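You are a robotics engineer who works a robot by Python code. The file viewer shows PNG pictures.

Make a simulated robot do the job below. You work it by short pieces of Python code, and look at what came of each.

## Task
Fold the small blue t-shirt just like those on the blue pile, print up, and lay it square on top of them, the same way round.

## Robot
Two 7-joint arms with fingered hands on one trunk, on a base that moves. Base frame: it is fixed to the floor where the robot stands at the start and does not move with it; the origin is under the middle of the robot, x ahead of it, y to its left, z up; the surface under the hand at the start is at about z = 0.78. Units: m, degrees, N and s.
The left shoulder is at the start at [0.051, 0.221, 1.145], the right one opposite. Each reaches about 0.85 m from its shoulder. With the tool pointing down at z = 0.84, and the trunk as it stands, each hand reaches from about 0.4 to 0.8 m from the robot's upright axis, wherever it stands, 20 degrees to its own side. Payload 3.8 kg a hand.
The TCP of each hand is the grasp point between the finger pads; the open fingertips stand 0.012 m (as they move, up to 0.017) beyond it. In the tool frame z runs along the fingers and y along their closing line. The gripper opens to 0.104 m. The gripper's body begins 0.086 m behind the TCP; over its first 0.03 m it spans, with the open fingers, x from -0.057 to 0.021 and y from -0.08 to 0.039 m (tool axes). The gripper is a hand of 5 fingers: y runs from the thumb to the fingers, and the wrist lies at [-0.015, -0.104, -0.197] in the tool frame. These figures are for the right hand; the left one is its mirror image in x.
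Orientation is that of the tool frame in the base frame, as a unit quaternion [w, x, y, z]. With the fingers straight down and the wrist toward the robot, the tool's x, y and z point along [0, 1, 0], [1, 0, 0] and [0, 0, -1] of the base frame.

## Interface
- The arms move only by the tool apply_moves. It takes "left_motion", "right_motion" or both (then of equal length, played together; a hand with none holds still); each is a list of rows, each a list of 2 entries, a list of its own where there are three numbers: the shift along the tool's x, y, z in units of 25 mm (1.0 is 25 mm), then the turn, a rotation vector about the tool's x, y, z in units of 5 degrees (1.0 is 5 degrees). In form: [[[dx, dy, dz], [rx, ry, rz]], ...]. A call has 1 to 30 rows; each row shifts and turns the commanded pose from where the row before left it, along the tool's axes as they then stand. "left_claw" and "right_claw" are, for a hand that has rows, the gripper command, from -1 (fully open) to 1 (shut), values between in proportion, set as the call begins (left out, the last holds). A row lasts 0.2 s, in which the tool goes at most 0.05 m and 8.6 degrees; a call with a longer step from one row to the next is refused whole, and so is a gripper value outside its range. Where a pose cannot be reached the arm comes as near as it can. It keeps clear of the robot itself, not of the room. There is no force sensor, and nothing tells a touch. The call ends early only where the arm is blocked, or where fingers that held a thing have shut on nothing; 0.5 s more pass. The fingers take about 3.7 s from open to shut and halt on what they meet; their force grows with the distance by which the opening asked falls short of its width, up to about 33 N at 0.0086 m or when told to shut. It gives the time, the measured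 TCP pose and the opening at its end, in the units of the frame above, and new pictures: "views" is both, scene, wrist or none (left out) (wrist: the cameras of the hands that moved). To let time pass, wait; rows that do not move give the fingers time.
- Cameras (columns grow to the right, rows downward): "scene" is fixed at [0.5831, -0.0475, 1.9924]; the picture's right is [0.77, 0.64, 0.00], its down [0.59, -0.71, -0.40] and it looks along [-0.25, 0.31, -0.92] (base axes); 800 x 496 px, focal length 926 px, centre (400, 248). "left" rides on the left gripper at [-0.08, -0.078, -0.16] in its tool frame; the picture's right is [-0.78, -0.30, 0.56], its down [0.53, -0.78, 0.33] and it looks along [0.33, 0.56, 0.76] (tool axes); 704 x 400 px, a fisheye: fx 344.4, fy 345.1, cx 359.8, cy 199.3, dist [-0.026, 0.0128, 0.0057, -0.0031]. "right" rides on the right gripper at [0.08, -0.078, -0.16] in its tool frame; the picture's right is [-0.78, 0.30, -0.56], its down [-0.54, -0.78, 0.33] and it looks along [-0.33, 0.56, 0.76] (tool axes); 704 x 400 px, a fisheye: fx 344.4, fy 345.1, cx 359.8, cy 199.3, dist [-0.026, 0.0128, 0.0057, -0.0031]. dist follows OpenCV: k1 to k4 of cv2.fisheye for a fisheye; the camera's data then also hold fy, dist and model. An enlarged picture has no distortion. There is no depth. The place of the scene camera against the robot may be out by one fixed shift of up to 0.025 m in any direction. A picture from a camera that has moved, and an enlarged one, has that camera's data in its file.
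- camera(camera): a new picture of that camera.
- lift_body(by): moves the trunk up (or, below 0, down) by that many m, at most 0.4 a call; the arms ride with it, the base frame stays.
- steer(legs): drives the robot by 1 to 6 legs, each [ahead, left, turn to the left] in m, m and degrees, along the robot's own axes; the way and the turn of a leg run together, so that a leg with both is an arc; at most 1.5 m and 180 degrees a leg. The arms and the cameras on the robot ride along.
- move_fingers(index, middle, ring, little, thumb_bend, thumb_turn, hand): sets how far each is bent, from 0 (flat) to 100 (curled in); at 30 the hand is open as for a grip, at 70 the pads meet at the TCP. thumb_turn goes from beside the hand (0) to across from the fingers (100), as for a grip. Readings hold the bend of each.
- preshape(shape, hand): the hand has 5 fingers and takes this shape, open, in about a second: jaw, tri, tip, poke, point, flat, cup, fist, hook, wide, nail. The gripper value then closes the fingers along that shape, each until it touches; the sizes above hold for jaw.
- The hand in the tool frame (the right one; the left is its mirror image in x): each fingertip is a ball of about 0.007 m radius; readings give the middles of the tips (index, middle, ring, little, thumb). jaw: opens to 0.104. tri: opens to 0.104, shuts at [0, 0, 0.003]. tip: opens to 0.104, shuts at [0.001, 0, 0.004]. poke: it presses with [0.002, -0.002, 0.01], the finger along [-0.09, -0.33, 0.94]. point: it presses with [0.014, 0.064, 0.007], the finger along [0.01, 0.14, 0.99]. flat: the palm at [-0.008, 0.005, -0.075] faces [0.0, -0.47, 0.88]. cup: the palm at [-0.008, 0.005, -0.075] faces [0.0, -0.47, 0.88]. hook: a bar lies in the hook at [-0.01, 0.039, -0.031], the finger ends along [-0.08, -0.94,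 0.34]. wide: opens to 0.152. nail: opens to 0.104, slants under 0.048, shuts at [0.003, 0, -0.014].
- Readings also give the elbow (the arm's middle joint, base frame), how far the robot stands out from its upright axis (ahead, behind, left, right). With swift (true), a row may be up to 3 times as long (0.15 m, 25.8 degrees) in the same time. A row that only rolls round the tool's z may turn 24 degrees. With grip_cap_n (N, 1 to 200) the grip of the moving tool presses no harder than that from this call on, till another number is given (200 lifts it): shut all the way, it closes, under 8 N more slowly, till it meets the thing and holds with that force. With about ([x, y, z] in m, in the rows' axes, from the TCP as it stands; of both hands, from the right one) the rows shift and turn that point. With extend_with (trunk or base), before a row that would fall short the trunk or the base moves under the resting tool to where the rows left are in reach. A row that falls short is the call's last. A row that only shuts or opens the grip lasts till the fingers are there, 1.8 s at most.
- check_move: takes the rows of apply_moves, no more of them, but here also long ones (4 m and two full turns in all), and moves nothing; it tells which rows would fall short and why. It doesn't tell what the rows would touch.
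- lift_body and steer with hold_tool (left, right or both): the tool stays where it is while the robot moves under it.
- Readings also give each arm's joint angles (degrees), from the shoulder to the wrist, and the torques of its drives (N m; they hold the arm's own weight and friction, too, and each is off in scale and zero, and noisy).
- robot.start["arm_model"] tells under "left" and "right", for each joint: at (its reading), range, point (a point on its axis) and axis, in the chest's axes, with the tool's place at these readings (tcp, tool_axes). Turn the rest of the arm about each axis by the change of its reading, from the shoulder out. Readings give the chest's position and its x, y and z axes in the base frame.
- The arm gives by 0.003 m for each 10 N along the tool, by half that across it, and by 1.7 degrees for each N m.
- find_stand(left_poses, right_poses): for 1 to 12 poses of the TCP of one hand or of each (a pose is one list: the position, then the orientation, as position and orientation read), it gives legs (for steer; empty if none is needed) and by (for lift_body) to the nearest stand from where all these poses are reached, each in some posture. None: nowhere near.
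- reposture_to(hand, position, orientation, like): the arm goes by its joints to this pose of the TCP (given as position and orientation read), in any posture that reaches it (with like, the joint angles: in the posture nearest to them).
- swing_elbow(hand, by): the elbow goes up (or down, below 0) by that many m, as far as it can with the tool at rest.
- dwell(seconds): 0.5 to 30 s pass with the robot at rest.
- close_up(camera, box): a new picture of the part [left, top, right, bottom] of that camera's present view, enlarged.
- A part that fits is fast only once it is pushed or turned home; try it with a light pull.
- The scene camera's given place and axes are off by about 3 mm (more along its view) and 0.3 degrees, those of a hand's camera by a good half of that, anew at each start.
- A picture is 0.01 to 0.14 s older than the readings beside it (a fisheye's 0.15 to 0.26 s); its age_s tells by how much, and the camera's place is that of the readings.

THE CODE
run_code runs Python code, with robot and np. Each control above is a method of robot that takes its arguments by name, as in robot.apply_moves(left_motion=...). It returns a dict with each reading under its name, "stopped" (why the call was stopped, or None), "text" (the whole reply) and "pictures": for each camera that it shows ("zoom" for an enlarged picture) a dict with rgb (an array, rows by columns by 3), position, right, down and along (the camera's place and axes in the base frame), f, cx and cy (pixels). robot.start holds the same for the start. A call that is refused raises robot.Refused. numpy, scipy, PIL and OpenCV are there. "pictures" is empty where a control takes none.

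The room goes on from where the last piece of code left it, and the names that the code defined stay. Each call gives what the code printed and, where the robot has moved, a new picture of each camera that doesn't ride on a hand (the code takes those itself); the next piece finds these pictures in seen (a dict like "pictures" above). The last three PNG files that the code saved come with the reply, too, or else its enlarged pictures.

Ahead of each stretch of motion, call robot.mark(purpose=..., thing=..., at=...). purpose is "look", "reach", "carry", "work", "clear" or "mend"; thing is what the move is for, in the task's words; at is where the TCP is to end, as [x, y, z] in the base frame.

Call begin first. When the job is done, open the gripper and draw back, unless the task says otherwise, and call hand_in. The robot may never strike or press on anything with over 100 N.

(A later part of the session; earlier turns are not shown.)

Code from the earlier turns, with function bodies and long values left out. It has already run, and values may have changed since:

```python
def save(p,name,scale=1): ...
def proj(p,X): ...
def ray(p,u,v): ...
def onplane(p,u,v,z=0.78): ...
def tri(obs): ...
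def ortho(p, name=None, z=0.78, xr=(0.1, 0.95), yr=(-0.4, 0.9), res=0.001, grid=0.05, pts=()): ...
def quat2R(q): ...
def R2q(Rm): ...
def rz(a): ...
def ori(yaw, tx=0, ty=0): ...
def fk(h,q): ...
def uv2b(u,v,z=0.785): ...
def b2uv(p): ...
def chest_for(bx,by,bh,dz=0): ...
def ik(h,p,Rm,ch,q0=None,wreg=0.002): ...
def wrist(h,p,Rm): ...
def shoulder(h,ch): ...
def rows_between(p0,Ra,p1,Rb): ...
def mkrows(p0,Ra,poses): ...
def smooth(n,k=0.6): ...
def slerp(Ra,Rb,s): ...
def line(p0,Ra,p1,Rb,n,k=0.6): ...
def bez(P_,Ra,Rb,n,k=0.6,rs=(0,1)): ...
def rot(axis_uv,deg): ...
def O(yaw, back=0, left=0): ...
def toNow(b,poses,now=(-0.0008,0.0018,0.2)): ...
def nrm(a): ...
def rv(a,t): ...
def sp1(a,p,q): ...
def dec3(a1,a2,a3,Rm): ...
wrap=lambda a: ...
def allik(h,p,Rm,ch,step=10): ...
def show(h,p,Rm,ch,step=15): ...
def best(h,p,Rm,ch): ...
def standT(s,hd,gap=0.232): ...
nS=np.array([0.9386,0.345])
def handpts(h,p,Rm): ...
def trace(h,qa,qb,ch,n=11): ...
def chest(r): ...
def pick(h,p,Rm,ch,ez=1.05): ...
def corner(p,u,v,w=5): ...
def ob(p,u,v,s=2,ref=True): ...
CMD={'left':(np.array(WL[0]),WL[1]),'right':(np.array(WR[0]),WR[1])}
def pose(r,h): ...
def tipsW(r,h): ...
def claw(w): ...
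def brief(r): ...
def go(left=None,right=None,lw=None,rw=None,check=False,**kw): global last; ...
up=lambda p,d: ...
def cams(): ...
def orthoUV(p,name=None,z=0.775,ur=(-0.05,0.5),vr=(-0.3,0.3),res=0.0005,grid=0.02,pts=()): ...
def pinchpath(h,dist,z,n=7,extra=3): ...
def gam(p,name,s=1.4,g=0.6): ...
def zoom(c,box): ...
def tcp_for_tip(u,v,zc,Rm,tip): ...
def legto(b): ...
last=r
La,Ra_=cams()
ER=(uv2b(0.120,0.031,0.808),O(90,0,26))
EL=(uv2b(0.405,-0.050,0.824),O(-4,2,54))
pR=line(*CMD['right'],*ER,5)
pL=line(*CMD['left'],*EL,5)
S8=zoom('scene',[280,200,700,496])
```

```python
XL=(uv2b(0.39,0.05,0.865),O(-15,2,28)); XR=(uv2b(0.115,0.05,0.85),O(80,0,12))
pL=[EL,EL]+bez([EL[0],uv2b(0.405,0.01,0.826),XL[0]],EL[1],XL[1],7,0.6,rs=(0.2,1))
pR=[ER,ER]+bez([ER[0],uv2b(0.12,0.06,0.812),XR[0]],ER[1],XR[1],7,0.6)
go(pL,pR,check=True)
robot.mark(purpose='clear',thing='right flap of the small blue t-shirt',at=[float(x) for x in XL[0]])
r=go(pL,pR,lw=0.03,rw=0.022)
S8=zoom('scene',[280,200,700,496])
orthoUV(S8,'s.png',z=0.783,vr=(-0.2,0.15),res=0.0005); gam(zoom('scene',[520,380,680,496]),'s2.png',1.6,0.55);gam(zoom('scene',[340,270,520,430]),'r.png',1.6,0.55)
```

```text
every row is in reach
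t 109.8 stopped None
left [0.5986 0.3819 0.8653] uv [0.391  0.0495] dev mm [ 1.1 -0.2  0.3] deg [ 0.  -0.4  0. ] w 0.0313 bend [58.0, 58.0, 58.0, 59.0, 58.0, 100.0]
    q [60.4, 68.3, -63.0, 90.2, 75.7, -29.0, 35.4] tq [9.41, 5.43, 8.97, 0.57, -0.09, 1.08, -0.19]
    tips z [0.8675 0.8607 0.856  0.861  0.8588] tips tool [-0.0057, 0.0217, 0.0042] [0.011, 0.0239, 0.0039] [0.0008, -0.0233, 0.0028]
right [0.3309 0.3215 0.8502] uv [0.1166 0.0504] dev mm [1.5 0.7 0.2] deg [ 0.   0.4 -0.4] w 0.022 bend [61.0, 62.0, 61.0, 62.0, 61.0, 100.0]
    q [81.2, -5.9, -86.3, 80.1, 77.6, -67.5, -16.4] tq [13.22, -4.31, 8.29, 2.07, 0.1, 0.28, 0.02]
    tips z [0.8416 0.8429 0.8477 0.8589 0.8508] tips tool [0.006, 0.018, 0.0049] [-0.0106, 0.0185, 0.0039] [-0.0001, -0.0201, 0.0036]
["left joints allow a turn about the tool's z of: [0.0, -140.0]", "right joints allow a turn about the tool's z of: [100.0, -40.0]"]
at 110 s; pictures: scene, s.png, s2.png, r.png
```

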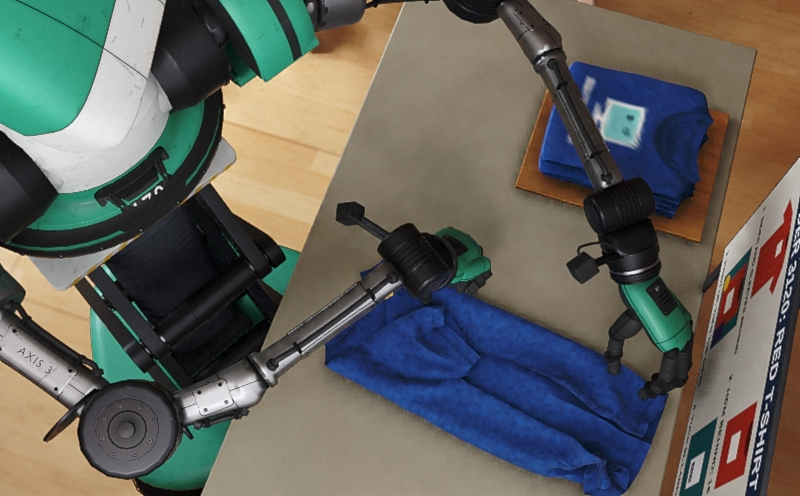

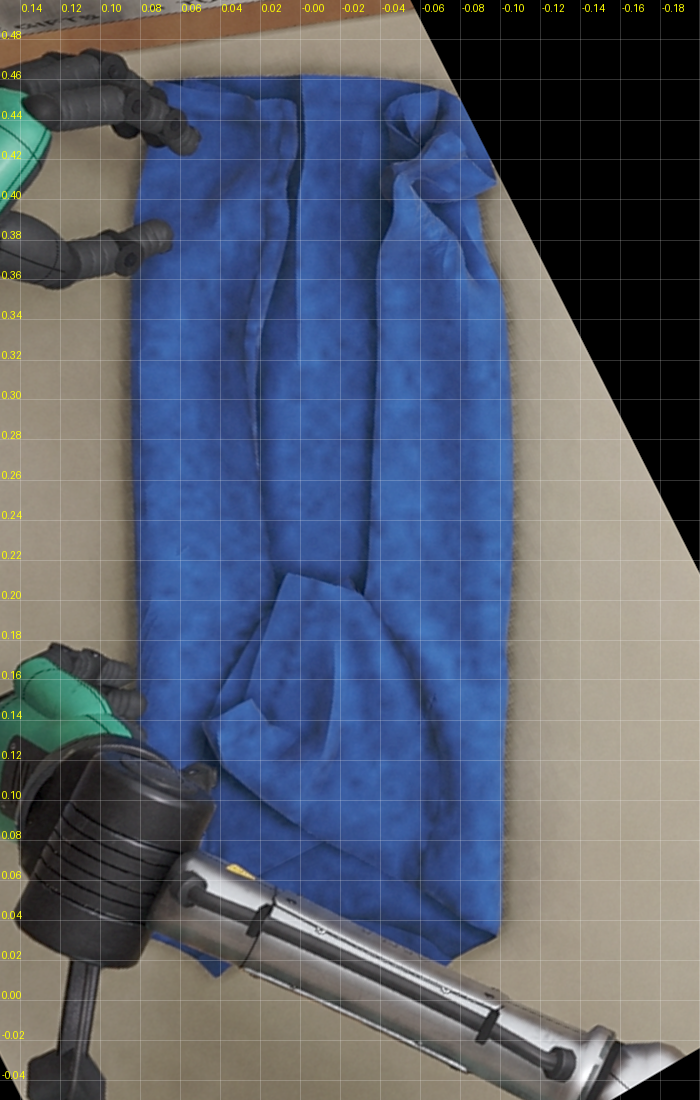

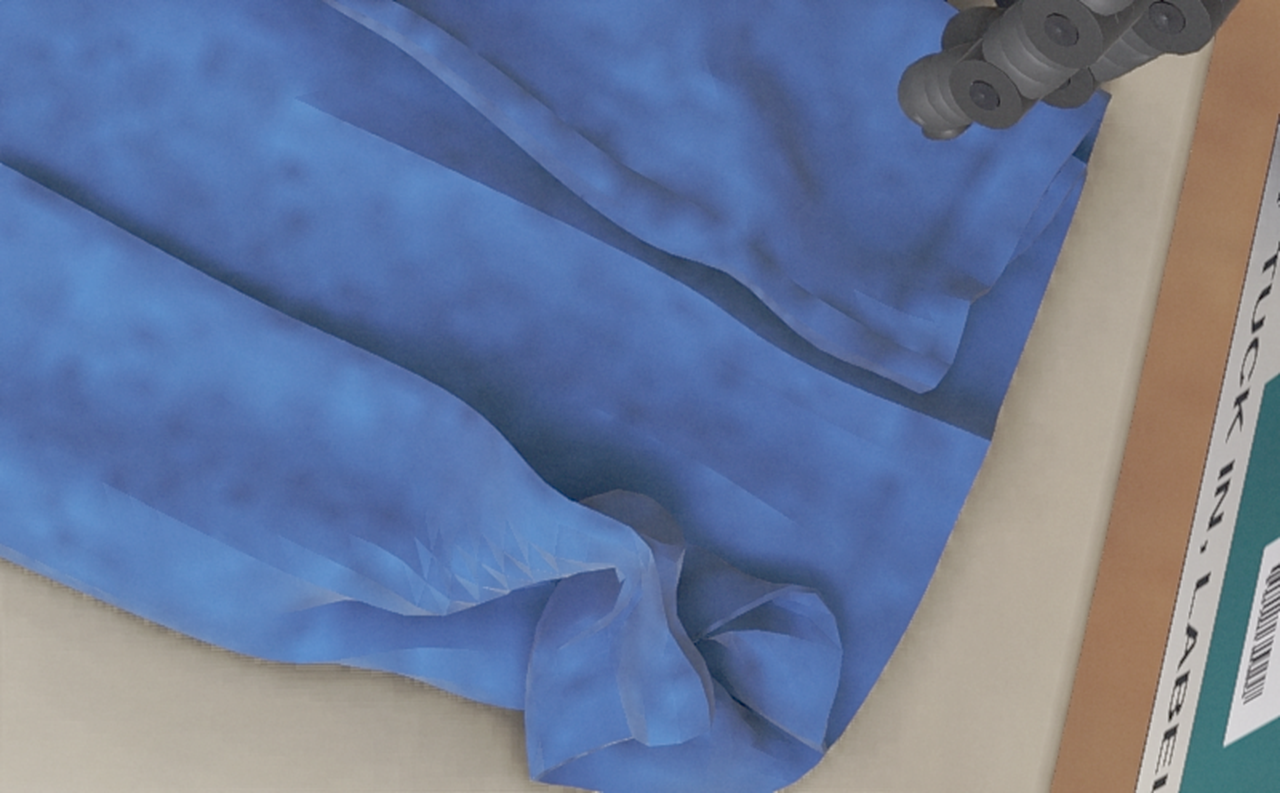

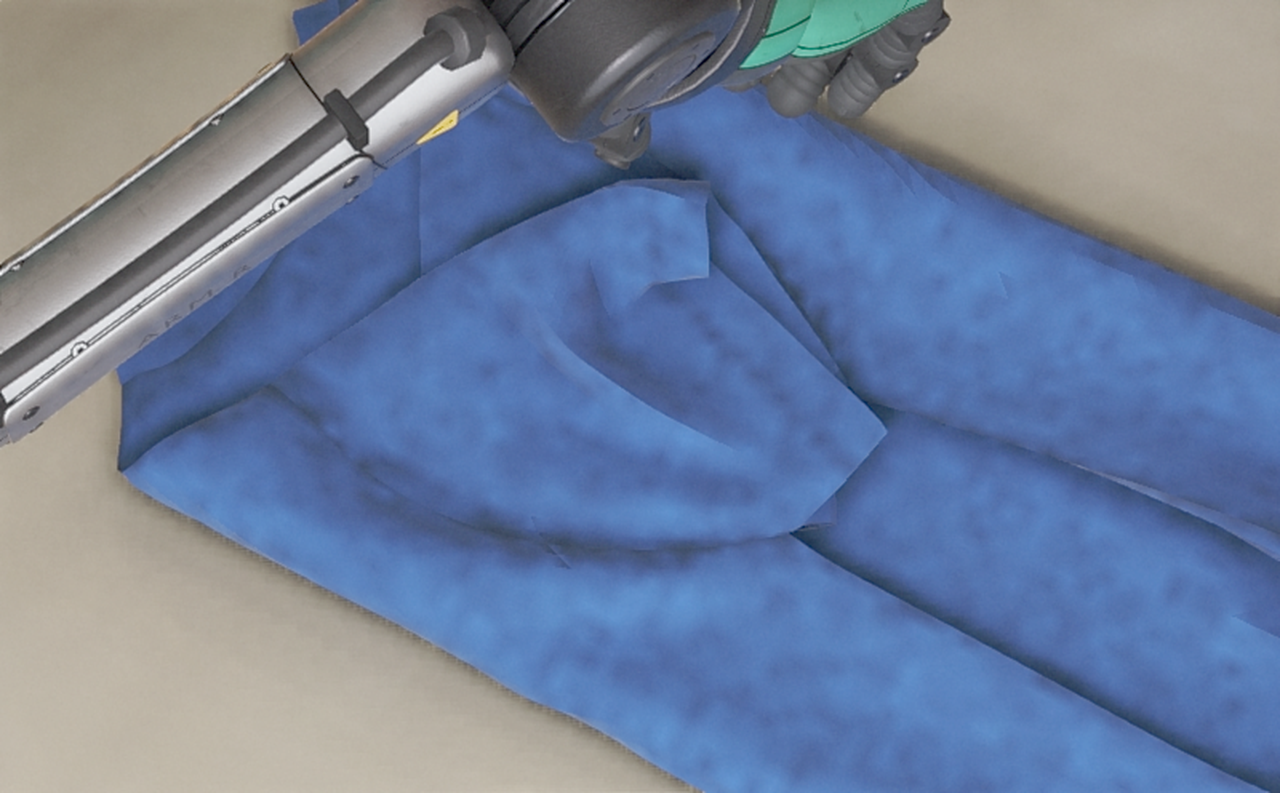

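```python
La,Ra_=cams(); gam(La,'l.png',2,0.7)
q=proj(La,uv2b(0.425,-0.06,0.795)); print(q, proj(Ra_,uv2b(0.425,-0.06,0.795)))
ZA=zoom('left',[int(q[0]-70),int(q[1]-70),int(q[0]+70),int(q[1]+70)]); gam(ZA,'l2.png',1.5,0.6)
ZB=zoom('scene',[560,430,660,496]); gam(ZB,'s2.png',1.6,0.55)
```

```text
[471.74949495 212.84846256] [515.0396364  412.27870526]
at 110 s; pictures: l.png, l2.png, s2.png
```

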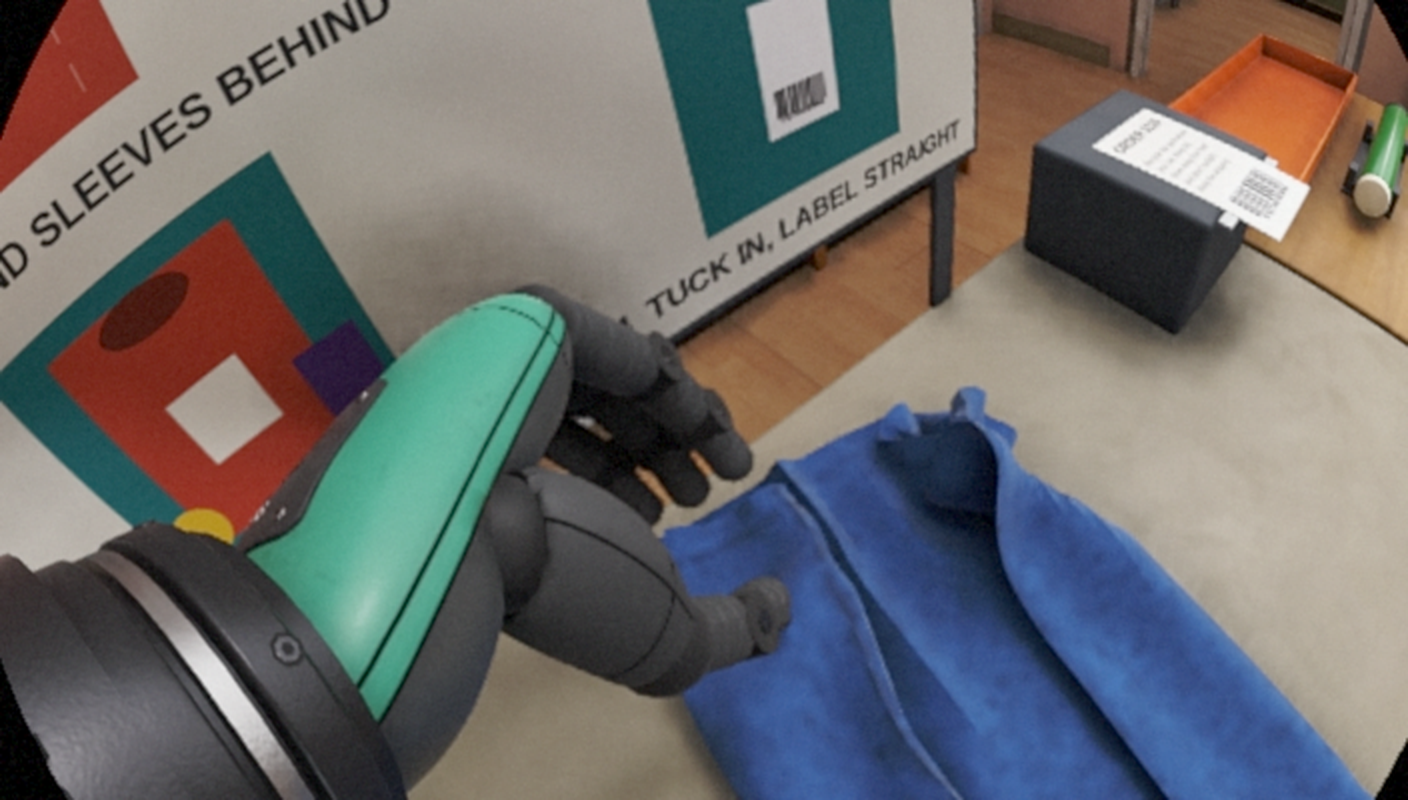

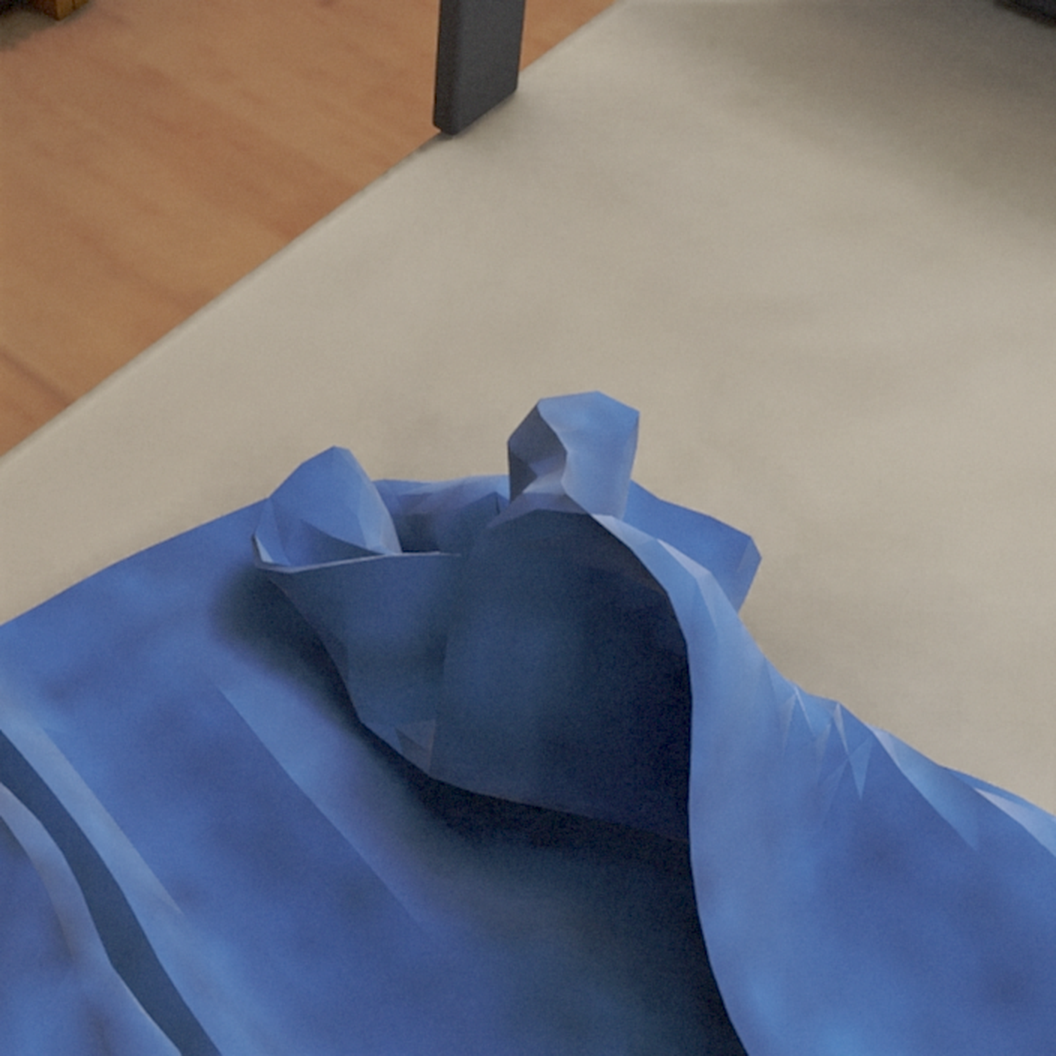

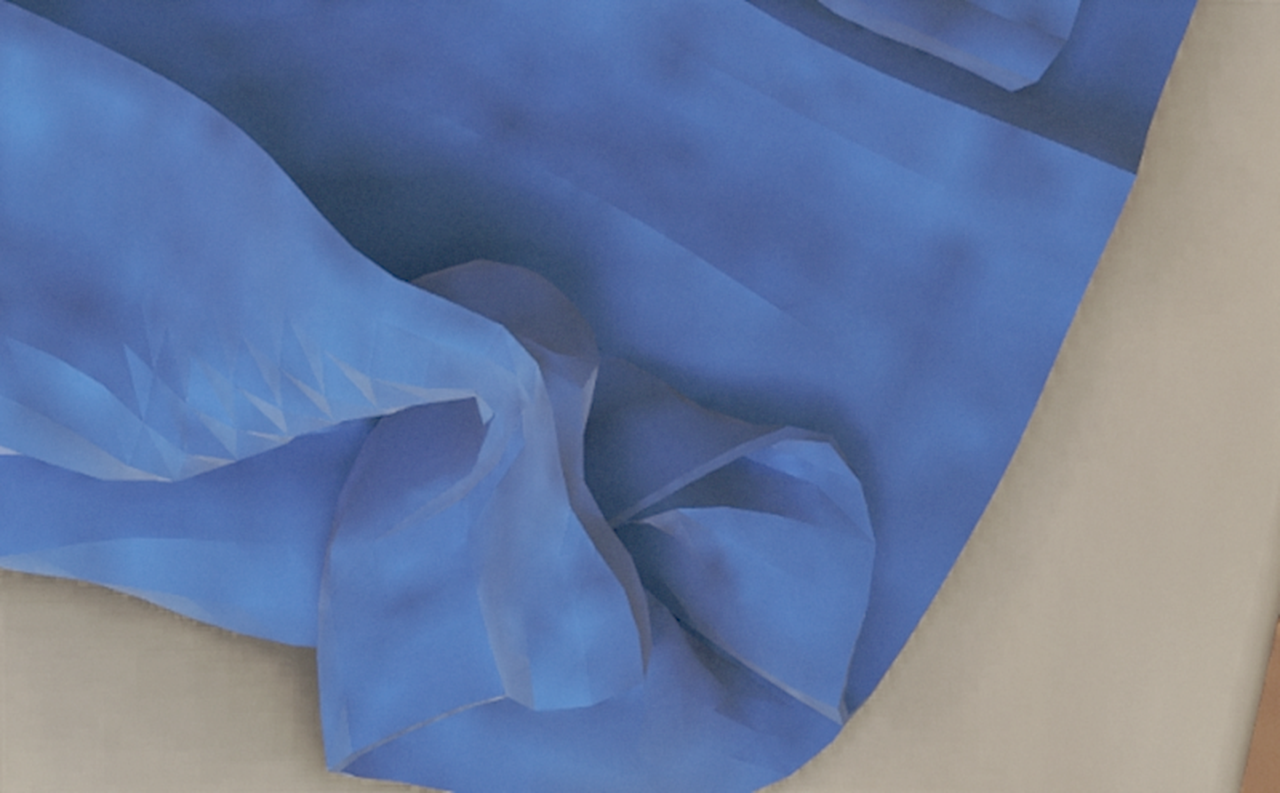

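```python
for nm,a,b in [('tip',(598,393),(590,706)),('tipR',(638,411),(508,697)),('tipL',(540,401),(645,680)),('seam bend',(600,518),(505,330)),('Fcone',(757,548),(330,770)),('Bloop',(335,447),(870,545)),('Bl',(255,545),(820,438)),('ridge foot',(432,778),(485,260))]:
    X,e=tri([(ZA,a[0]/1.5,a[1]/1.5),(ZB,b[0]/1.6,b[1]/1.6)]); print(nm,b2uv(X).round(4),X[2].round(4),round(e[0],4), 'left-ray at that z',b2uv(onplane(ZA,a[0]/1.5,a[1]/1.5,X[2])).round(4))
```

```text
tip [ 0.4294 -0.0834] 0.7998 0.0006 left-ray at that z [ 0.4299 -0.0832]
tipR [ 0.4227 -0.0856] 0.7996 0.002 left-ray at that z [ 0.4247 -0.085 ]
tipL [ 0.4338 -0.0779] 0.7982 0.0006 left-ray at that z [ 0.4343 -0.0777]
seam bend [ 0.4038 -0.0567] 0.8199 0.0004 left-ray at that z [ 0.4034 -0.0568]
Fcone [ 0.4104 -0.0964] 0.7758 0.0009 left-ray at that z [ 0.4112 -0.0962]
Bloop [ 0.4488 -0.054 ] 0.7934 0.0014 left-ray at that z [ 0.4474 -0.0546]
Bl [ 0.4442 -0.0412] 0.7839 0.0022 left-ray at that z [ 0.4463 -0.0402]
ridge foot [ 0.4053 -0.0385] 0.7775 0.0016 left-ray at that z [ 0.4069 -0.0379]
at 110 s; pictures: none, as the robot has not moved
```

```python
GL=(uv2b(0.424,-0.080,0.811),O(-8,4,0))
pL=bez([CMD['left'][0],uv2b(0.41,-0.05,0.875),up(GL[0],0.03)],CMD['left'][1],GL[1],8,0.7)
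WR=(uv2b(0.13,-0.16,0.90),O(35))
pR=bez([CMD['right'][0],uv2b(0.12,-0.03,0.90),WR[0]],CMD['right'][1],WR[1],8,0.4)
go(pL+[GL],pR+[WR],check=True); print((0.775-handpts('left',*pL[-1])[:,:2]@nS).round(3))
robot.mark(purpose='mend',thing='crumpled right hem corner',at=[float(x) for x in GL[0]])
r=go(pL,pR,lw=0.018)
ZC=zoom('left',[320,210,480,370]); gam(ZC,'l2.png',1.5,0.6)
print(proj(ZC,[uv2b(0.424,-0.077,0.81),uv2b(0.43,-0.083,0.80),uv2b(0.4186,-0.071,0.82)])*1.5)
```

```text
every row is in reach
[ 0.007  0.127 -0.011  0.002  0.018  0.178  0.195  0.175]
t 111.8 stopped None
left [0.6598 0.2617 0.8423] uv [ 0.4238 -0.0813] dev mm [ 0.1 -1.3  1.3] deg [-0.1 -0.2 -0.3] w 0.018 bend [64.0, 63.0, 63.0, 63.0, 63.0, 100.0]
    q [75.4, 33.5, -72.1, 70.9, 37.5, -62.0, 55.6] tq [14.37, 1.1, 7.12, 1.24, -0.81, 0.52, -0.09]
    tips z [0.839  0.8397 0.8438 0.8557 0.8379] tips tool [-0.006, 0.0164, 0.0045] [0.0108, 0.0157, 0.0038] [0.0005, -0.017, 0.0032]
right [0.3906 0.1192 0.9001] uv [ 0.1296 -0.1601] dev mm [-0.3 -0.2  0.1] deg [ 0.2  0.2 -0.2] w 0.022 bend [61.0, 62.0, 61.0, 62.0, 61.0, 100.0]
    q [78.1, 36.7, -76.9, 114.5, 62.4, -62.5, 22.4] tq [14.3, -0.65, 8.39, 1.7, -0.38, 0.43, 0.03]
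    tips z [0.8952 0.8962 0.9005 0.9119 0.8965] tips tool [0.006, 0.018, 0.0049] [-0.0106, 0.0185, 0.0039] [-0.0001, -0.0201, 0.0036]
["left joints allow a turn about the tool's z of: [80.0, -60.0]", "right joints allow a turn about the tool's z of: [150.0, -180.0]"]
[[439.10990124 412.78289866]
 [501.24511796 357.88541627]
 [368.89642158 467.98932554]]
at 112 s; pictures: scene, l2.png
```

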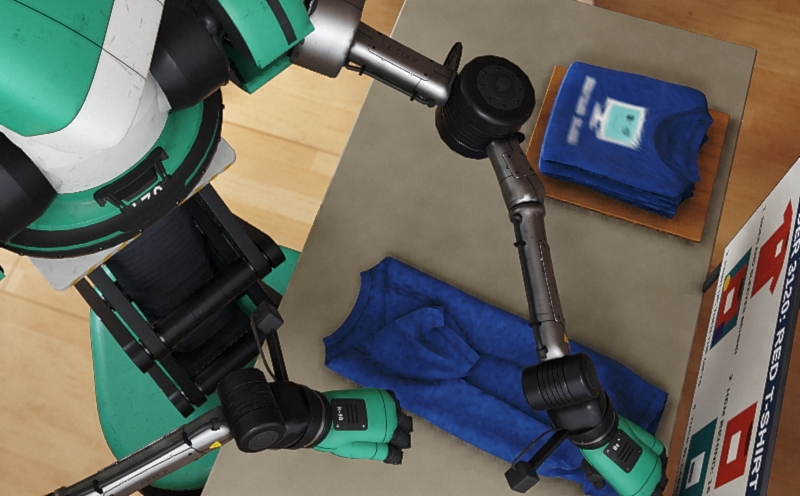

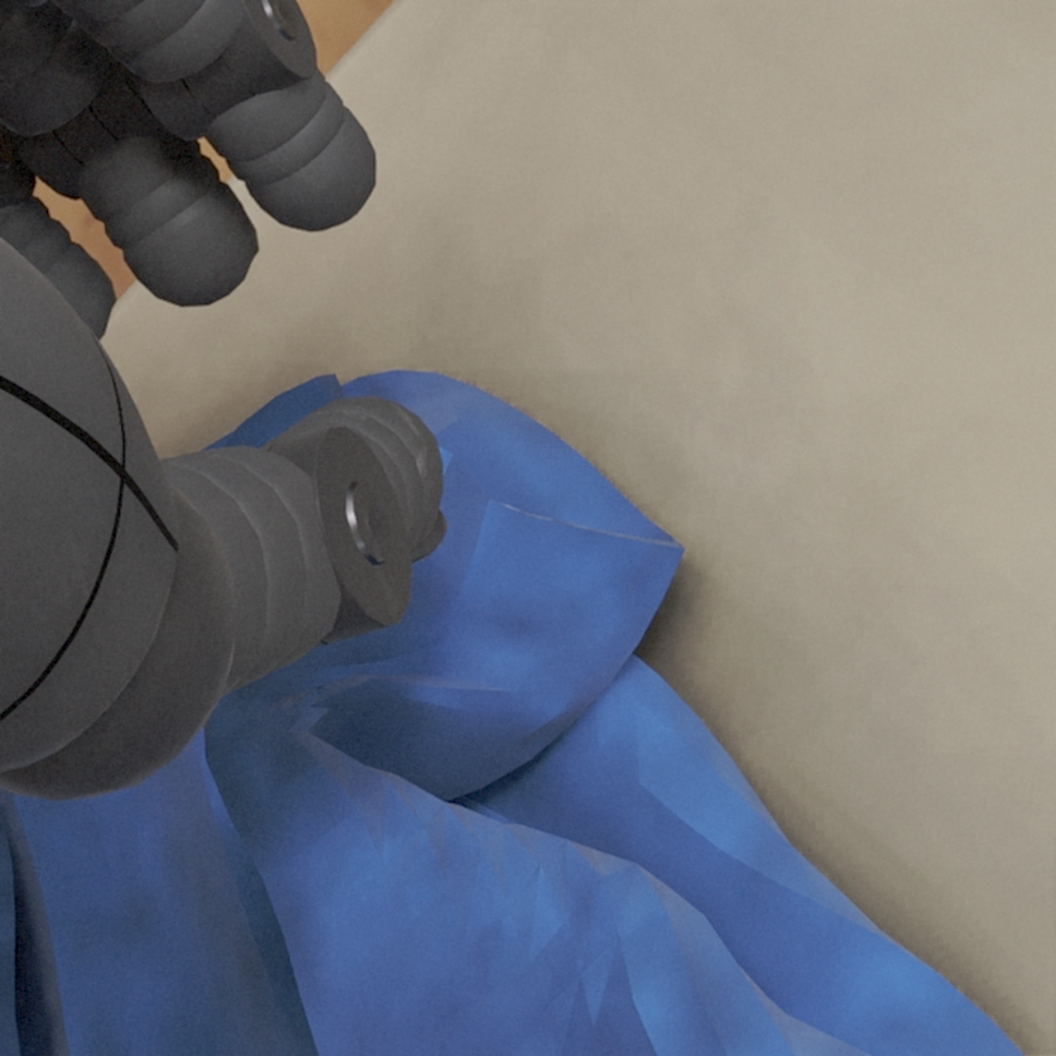

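```python
print(brief(last))
S8=zoom('scene',[280,200,700,496]); orthoUV(S8,'s.png',z=0.783,vr=(-0.2,0.15),res=0.0005)
L,Rr=cams()
gam(L,'l.png',1.5,0.7); gam(Rr,'r.png',1.5,0.7)
```

```text
t 111.8 stopped None
left [0.6598 0.2617 0.8423] uv [ 0.4238 -0.0813] dev mm [ 0.1 -1.3  1.3] deg [-0.1 -0.2 -0.3] w 0.018 bend [64.0, 63.0, 63.0, 63.0, 63.0, 100.0]
    q [75.4, 33.5, -72.1, 70.9, 37.5, -62.0, 55.6] tq [14.37, 1.1, 7.12, 1.24, -0.81, 0.52, -0.09]
    tips z [0.839  0.8397 0.8438 0.8557 0.8379] tips tool [-0.006, 0.0164, 0.0045] [0.0108, 0.0157, 0.0038] [0.0005, -0.017, 0.0032]
right [0.3906 0.1192 0.9001] uv [ 0.1296 -0.1601] dev mm [-0.3 -0.2  0.1] deg [ 0.2  0.2 -0.2] w 0.022 bend [61.0, 62.0, 61.0, 62.0, 61.0, 100.0]
    q [78.1, 36.7, -76.9, 114.5, 62.4, -62.5, 22.4] tq [14.3, -0.65, 8.39, 1.7, -0.38, 0.43, 0.03]
    tips z [0.8952 0.8962 0.9005 0.9119 0.8965] tips tool [0.006, 0.018, 0.0049] [-0.0106, 0.0185, 0.0039] [-0.0001, -0.0201, 0.0036]
["left joints allow a turn about the tool's z of: [80.0, -60.0]", "right joints allow a turn about the tool's z of: [150.0, -180.0]"]
None
at 112 s; pictures: s.png, l.png, r.png
```

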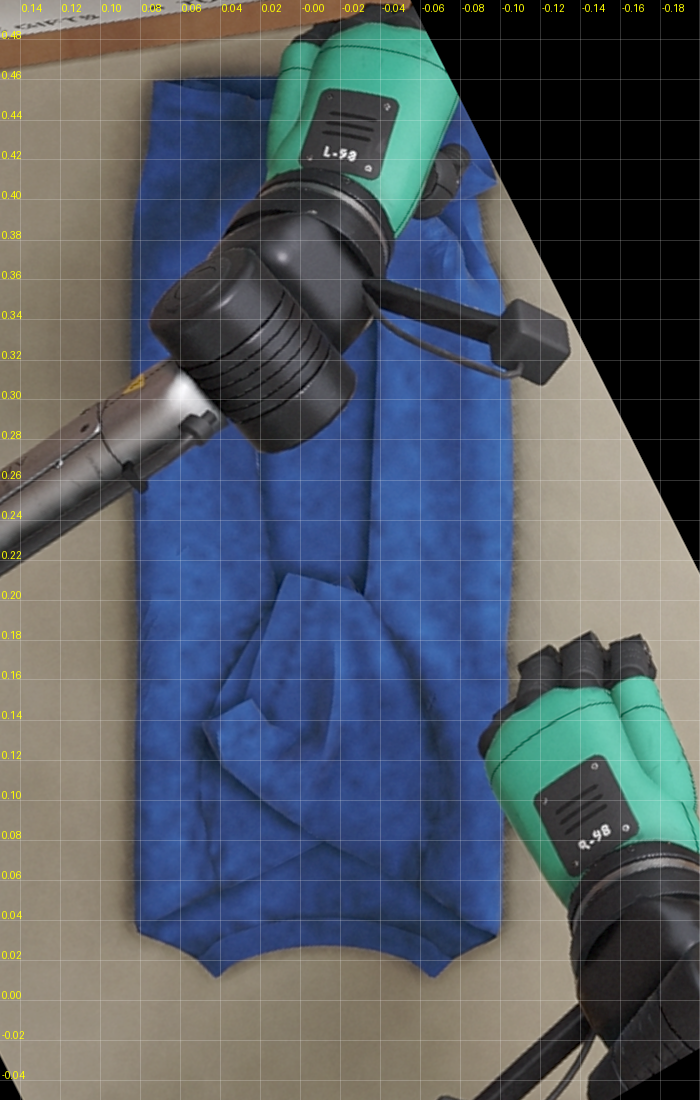

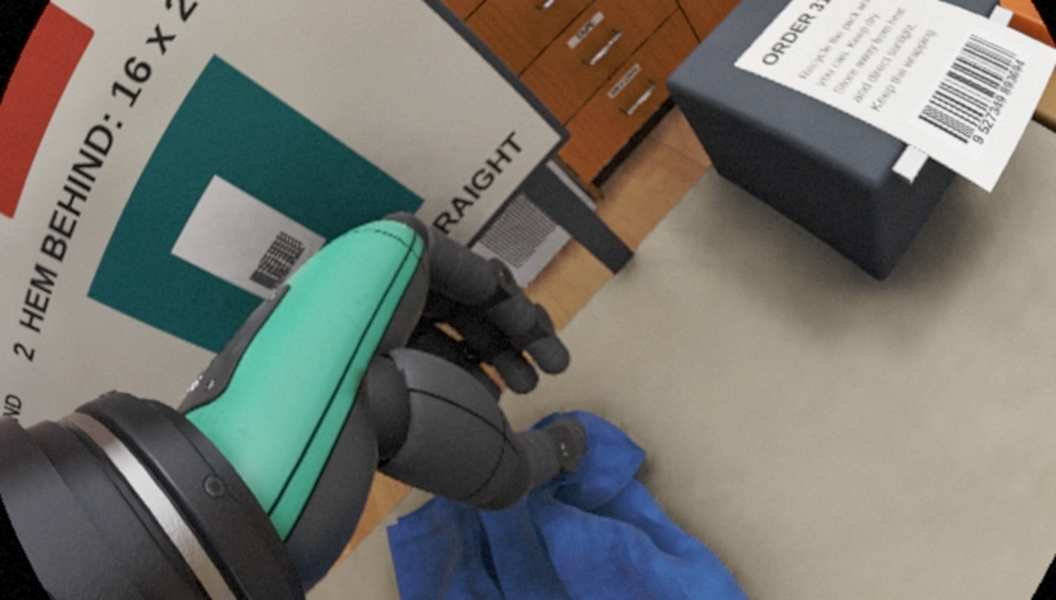

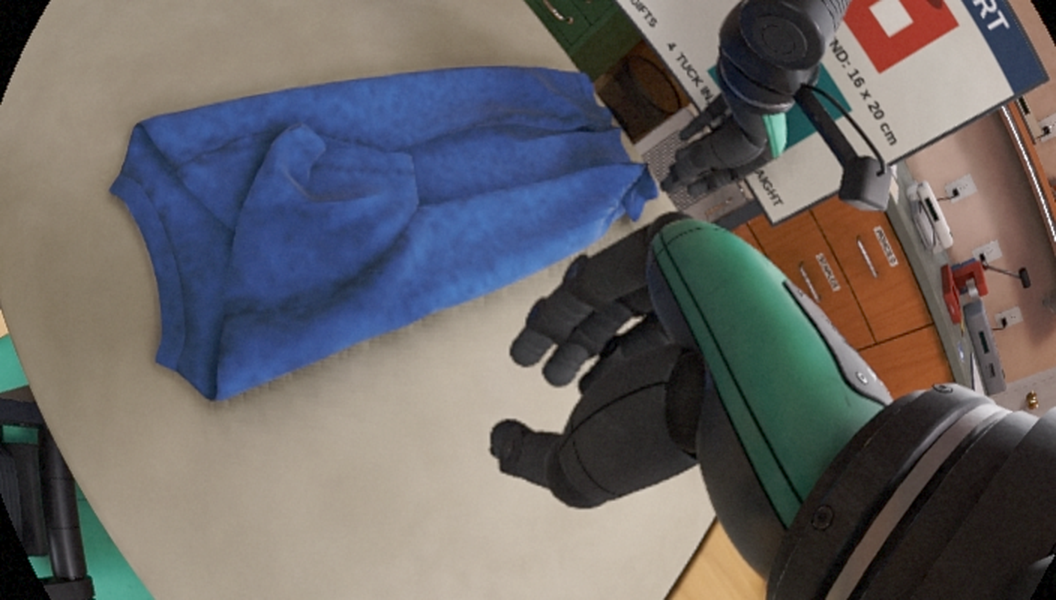

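```python
ZR=zoom('right',[370,70,490,170]); gam(ZR,'zr.png',1.5,0.6)
ZL=zoom('left',[310,220,470,360]); gam(ZL,'zl.png',1.5,0.6)
print(ZR['rgb'].shape,ZL['rgb'].shape)
```

```text
(704, 704, 3) (704, 704, 3)
at 112 s; pictures: zr.png, zl.png
```

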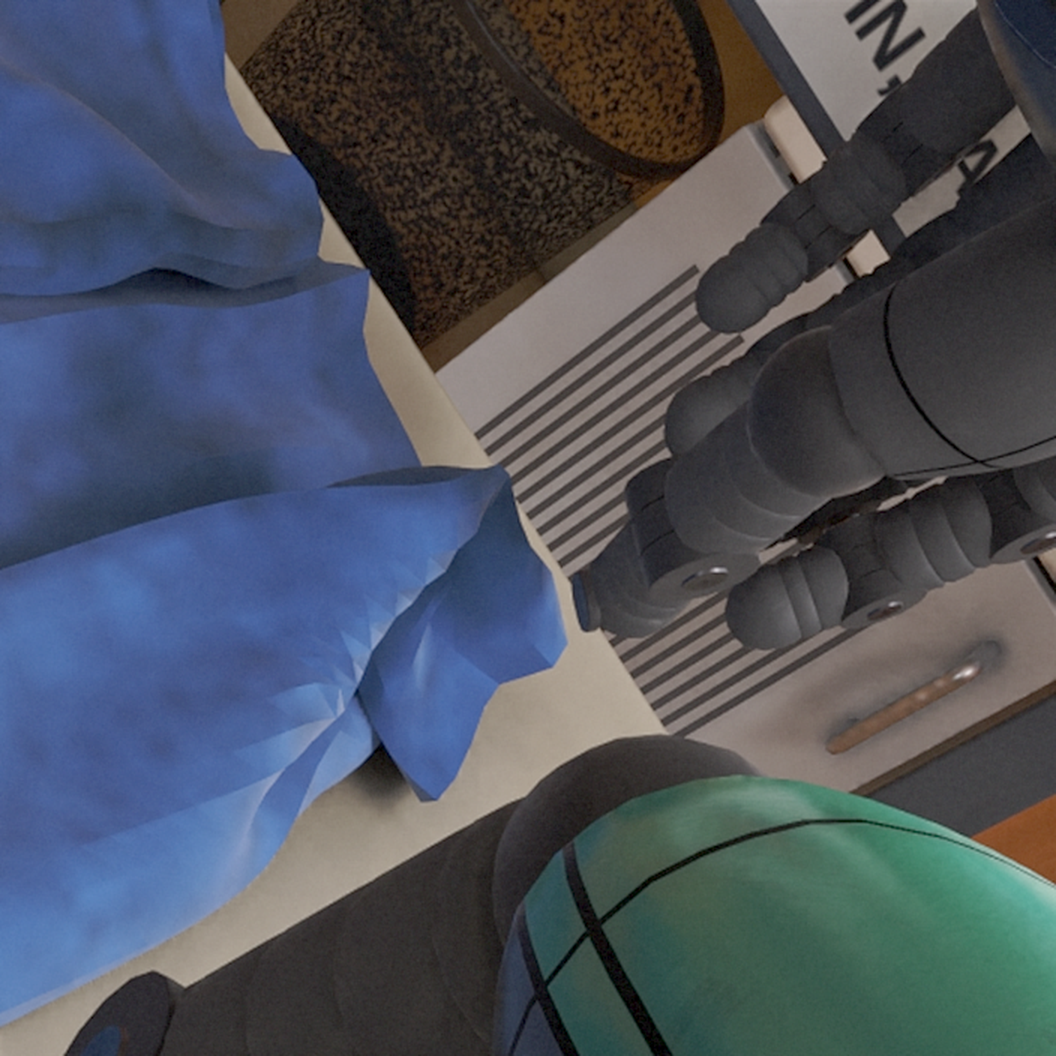

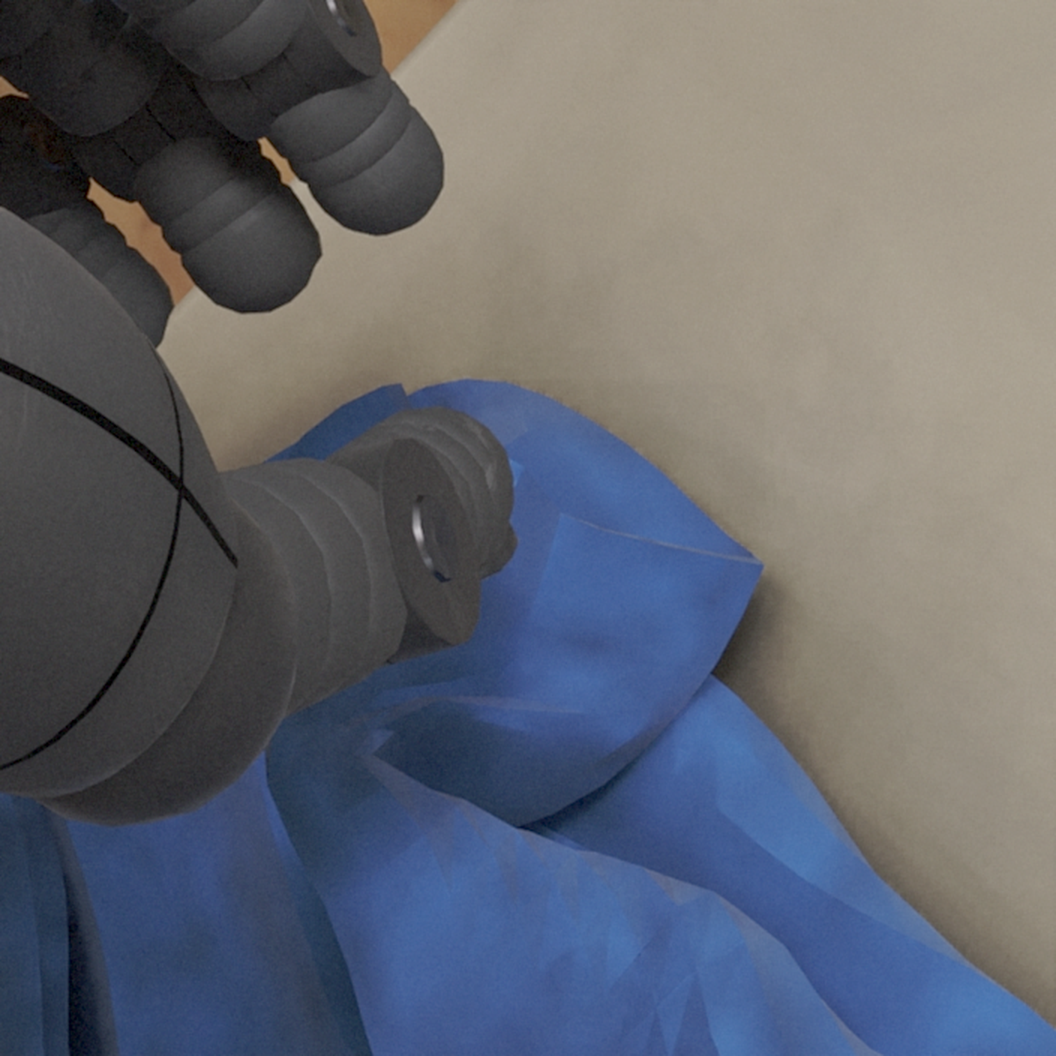

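```python
def T_(*o):
    X,e=tri([(p,u/1.5,v/1.5) for p,u,v in o]); return np.round(b2uv(X)[:2],4),round(X[2],4),np.round(np.array(e)*1000,1)
print('Fcone',T_((ZL,762,567),(ZR,428,798)), T_((ZC,683,548),(ZR,428,798)),T_((ZA,757,548),(ZC,683,548)))
print('peak',T_((ZL,563,515),(ZR,500,685)))
for nm,pt in (('a',(490,502)),('b',(450,455))):
    for q in ((565,645),(555,668),(500,468),(500,685),(550,575)):
        print(nm,q,T_((ZC,*pt),(ZR,*q)))
print('index',T_((ZL,370,165),(ZR,770,608)), b2uv(tipsW(last,'left')[0]) if True else 0, tipsW(last,'left'))
gam(ZC,'zc.png',1.5,0.6); gam(ZA,'za.png',1.5,0.6)
```

```text
Fcone (array([ 0.4046, -0.0922]), np.float64(0.7822), array([7., 7.])) (array([ 0.4051, -0.0922]), np.float64(0.7818), array([7., 7.])) (array([ 0.4045, -0.0872]), np.float64(0.7893), array([0.3, 0.3]))
peak (array([ 0.4141, -0.0816]), np.float64(0.8001), array([7.3, 7.3]))
a (565, 645) (array([ 0.407 , -0.0854]), np.float64(0.8177), array([4.6, 4.6]))
a (555, 668) (array([ 0.4078, -0.086 ]), np.float64(0.8145), array([6.4, 6.4]))
a (500, 468) (array([ 0.4131, -0.0676]), np.float64(0.8127), array([10.2, 10.2]))
a (500, 685) (array([ 0.4141, -0.0815]), np.float64(0.8002), array([7.4, 7.4]))
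a (550, 575) (array([ 0.409 , -0.0792]), np.float64(0.8174), array([1.1, 1.1]))
b (565, 645) (array([ 0.4155, -0.0832]), np.float64(0.8131), array([5.8, 5.8]))
b (555, 668) (array([ 0.4163, -0.0839]), np.float64(0.8098), array([7.6, 7.6]))
b (500, 468) (array([ 0.4232, -0.0646]), np.float64(0.8067), array([9.3, 9.3]))
b (500, 685) (array([ 0.4233, -0.0792]), np.float64(0.7949), array([8.8, 8.8]))
b (550, 575) (array([ 0.4181, -0.0768]), np.float64(0.8123), array([0., 0.]))
index (array([ 0.4394, -0.0933]), np.float64(0.8356), array([6.7, 6.7])) [ 0.43948531 -0.08962739] [[0.67691106 0.25709068 0.83895697]
 [0.67480763 0.27377034 0.83972164]
 [0.67472941 0.29099197 0.84384709]
 [0.67437815 0.30582948 0.85574309]
 [0.64308797 0.26087781 0.83788162]]
at 112 s; pictures: zc.png, za.png
```

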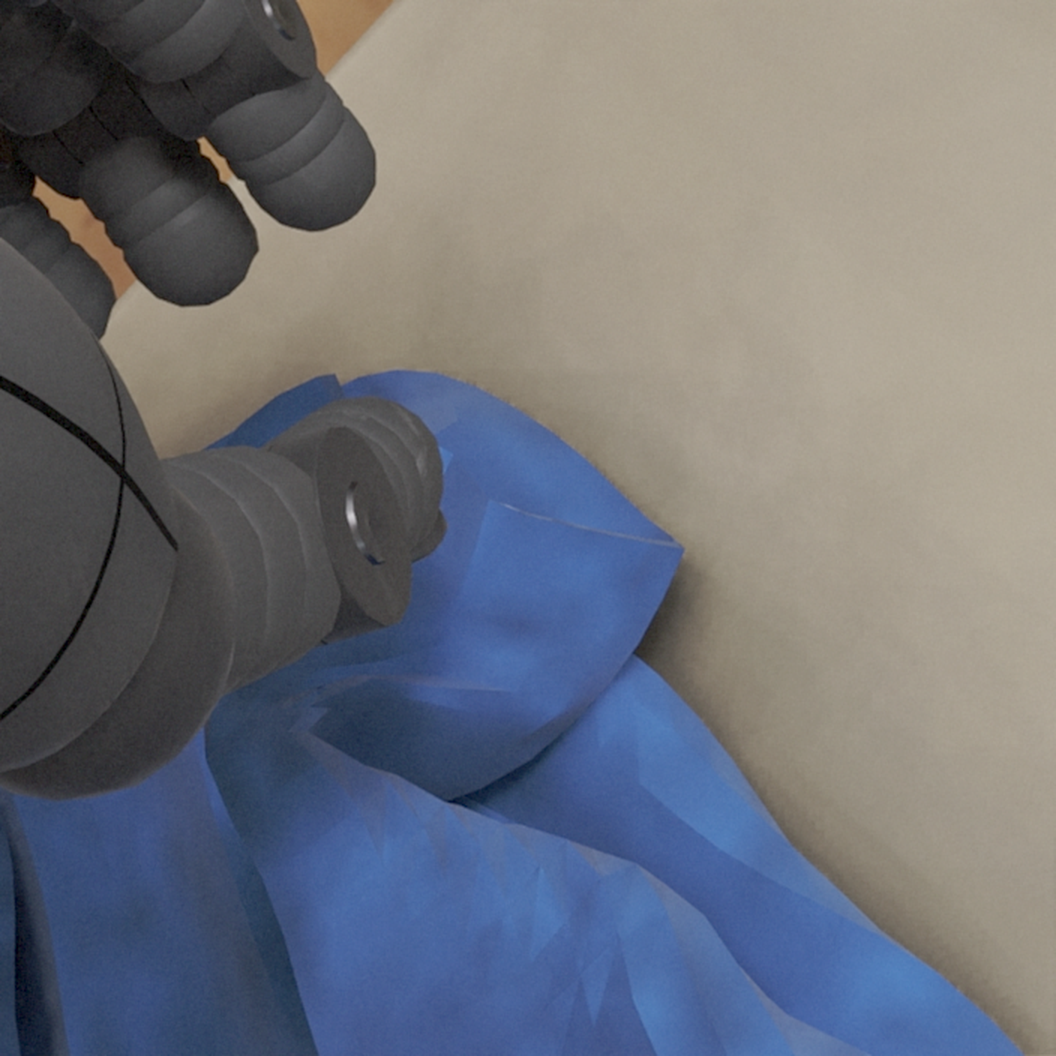

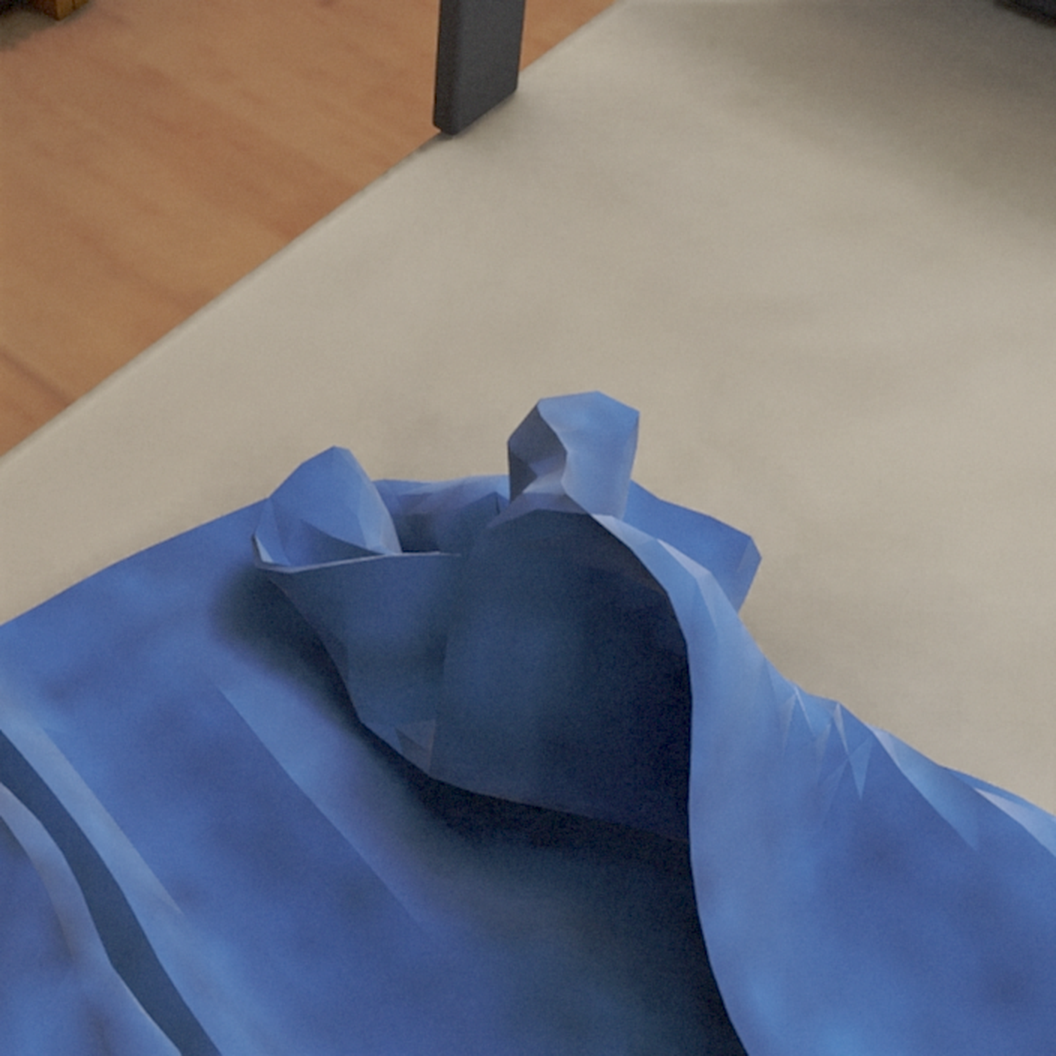

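```python
import copy
def shifted(p,d):
    q=dict(p); q['position']=np.array(p['position'])+d; return q
refs=[(tipsW(last,'left')[0],(770,608)),(uv2b(0.4045,-0.0872,0.7893),(428,798))]
ds=[]
for X,(u,v) in refs:
    D=ray(ZR,u/1.5,v/1.5); w=X-np.array(ZR['position']); ds.append(w-D*(w@D))
print(ds); ZR2=shifted(ZR,np.mean(ds,0))
for nm,pt in (('a',(490,502)),('b',(450,455)),('c',(335,375)),('d',(410,372)),('e',(310,735))):
    for q in ((565,645),(555,668),(500,468),(500,685),(550,575),(450,570)):
        r=T_((ZC,*pt),(ZR2,*q))
        if r[2][0]<2: print(nm,q,r)
print()
for nm,pt in (('a',(490,502)),('b',(450,455)),('c',(335,375)),('d',(410,372)),('e',(310,735))):
    for q in ((598,393),(638,411),(540,402),(508,445),(335,447),(252,540),(385,480)):
        r=T_((ZC,*pt),(ZA,*q))
        if r[2][0]<1.5: print(nm,q,r)
print()
for pt in ((598,393),(638,411),(540,402),(508,445),(335,447),(252,540),(385,480)):
    for q in ((565,645),(555,668),(500,468),(500,685),(550,575),(450,570)):
        r=T_((ZA,*pt),(ZR2,*q))
        if r[2][0]<1.5: print(pt,q,r)
```

```text
[array([6.38689281e-05, 9.87323916e-03, 5.89112839e-03]), array([0.00122363, 0.01242768, 0.00717392])]
a (565, 645) (array([ 0.4066, -0.0807]), np.float64(0.8232), array([1.8, 1.8]))
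a (555, 668) (array([ 0.4076, -0.0813]), np.float64(0.8199), array([0., 0.]))
a (500, 685) (array([ 0.4139, -0.0768]), np.float64(0.8055), array([1., 1.]))
b (565, 645) (array([ 0.4152, -0.0785]), np.float64(0.8184), array([0.6, 0.6]))
b (555, 668) (array([ 0.4163, -0.0791]), np.float64(0.8149), array([1.2, 1.2]))
c (550, 575) (array([ 0.4381, -0.0647]), np.float64(0.8073), array([1.6, 1.6]))
d (565, 645) (array([ 0.4307, -0.0759]), np.float64(0.809), array([0.1, 0.1]))

b (638, 411) (array([ 0.4179, -0.0767]), np.float64(0.8119), array([0.3, 0.3]))
c (335, 447) (array([ 0.4502, -0.0575]), np.float64(0.7874), array([0.9, 0.9]))
c (252, 540) (array([ 0.4602, -0.0488]), np.float64(0.7661), array([1.4, 1.4]))
d (540, 402) (array([ 0.432 , -0.0741]), np.float64(0.8041), array([1.3, 1.3]))
d (385, 480) (array([ 0.4478, -0.0639]), np.float64(0.7789), array([0.1, 0.1]))

(598, 393) (565, 645) (array([ 0.4236, -0.0761]), np.float64(0.8121), array([1.3, 1.3]))
(598, 393) (555, 668) (array([ 0.4258, -0.0786]), np.float64(0.8076), array([0.6, 0.6]))
(598, 393) (550, 575) (array([ 0.4156, -0.0672]), np.float64(0.8228), array([0.5, 0.5]))
(638, 411) (550, 575) (array([ 0.4099, -0.0677]), np.float64(0.8255), array([0.3, 0.3]))
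(540, 402) (550, 575) (array([ 0.4227, -0.0655]), np.float64(0.8174), array([0.4, 0.4]))
(508, 445) (500, 685) (array([ 0.4362, -0.0746]), np.float64(0.7899), array([0.1, 0.1]))
(335, 447) (500, 468) (array([ 0.4343, -0.044 ]), np.float64(0.8125), array([0.4, 0.4]))
(385, 480) (500, 468) (array([ 0.4256, -0.0447]), np.float64(0.8164), array([1.2, 1.2]))
at 112 s; pictures: none, as the robot has not moved
```

```python
nS=np.array([0.9386,0.345])
def sgap(h,ps): return round(min(float((0.775-handpts(h,p,R_)[:,:2]@nS).min()) for p,R_ in ps),4)
GL=(uv2b(0.419,-0.077,0.807),O(-8,4,0))
ps=line(*CMD['left'],*GL,4)
print(sgap('left',ps))
robot.mark(purpose='mend',thing='right hem corner of the blue t-shirt',at=list(map(float,GL[0])))
go(left=ps,lw=0.02)
ZL=zoom('left',[310,220,470,360]); gam(ZL,'zl.png',1.5,0.6)
ZR=zoom('right',[370,70,490,170]); gam(ZR,'zr.png',1.5,0.6)
```

```text
-0.0105
t 113.1 stopped None
left [0.6549 0.2639 0.8076] uv [ 0.4195 -0.0781] dev mm [ 0.8 -0.9  0.6] deg [-0.1 -0.2 -0.3] w 0.0205 bend [63.0, 62.0, 62.0, 62.0, 62.0, 100.0]
    q [72.2, 33.1, -72.7, 69.8, 34.9, -58.8, 57.4] tq [14.83, 1.43, 7.44, 1.88, -0.74, 0.38, -0.07]
    tips z [0.8049 0.8046 0.8091 0.8213 0.8032] tips tool [-0.0066, 0.0174, 0.0039] [0.0109, 0.0173, 0.0043] [0.0005, -0.017, 0.0032]
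right [0.3909 0.1195 0.9   ] uv [ 0.13   -0.1599] dev mm [-0.   0.1  0. ] deg [-0.1  0.1 -0.2] w 0.022 bend [61.0, 62.0, 61.0, 62.0, 61.0, 100.0]
    q [78.2, 36.6, -77.0, 114.4, 62.3, -62.6, 22.4] tq [13.81, -1.1, 8.91, 1.8, -0.4, 0.54, 0.03]
    tips z [0.8951 0.896  0.9004 0.9119 0.8965] tips tool [0.006, 0.018, 0.0049] [-0.0106, 0.0185, 0.0039] [-0.0001, -0.0201, 0.0036]
["left joints allow a turn about the tool's z of: [70.0, -60.0]"]
at 113 s; pictures: scene, zl.png, zr.png
```

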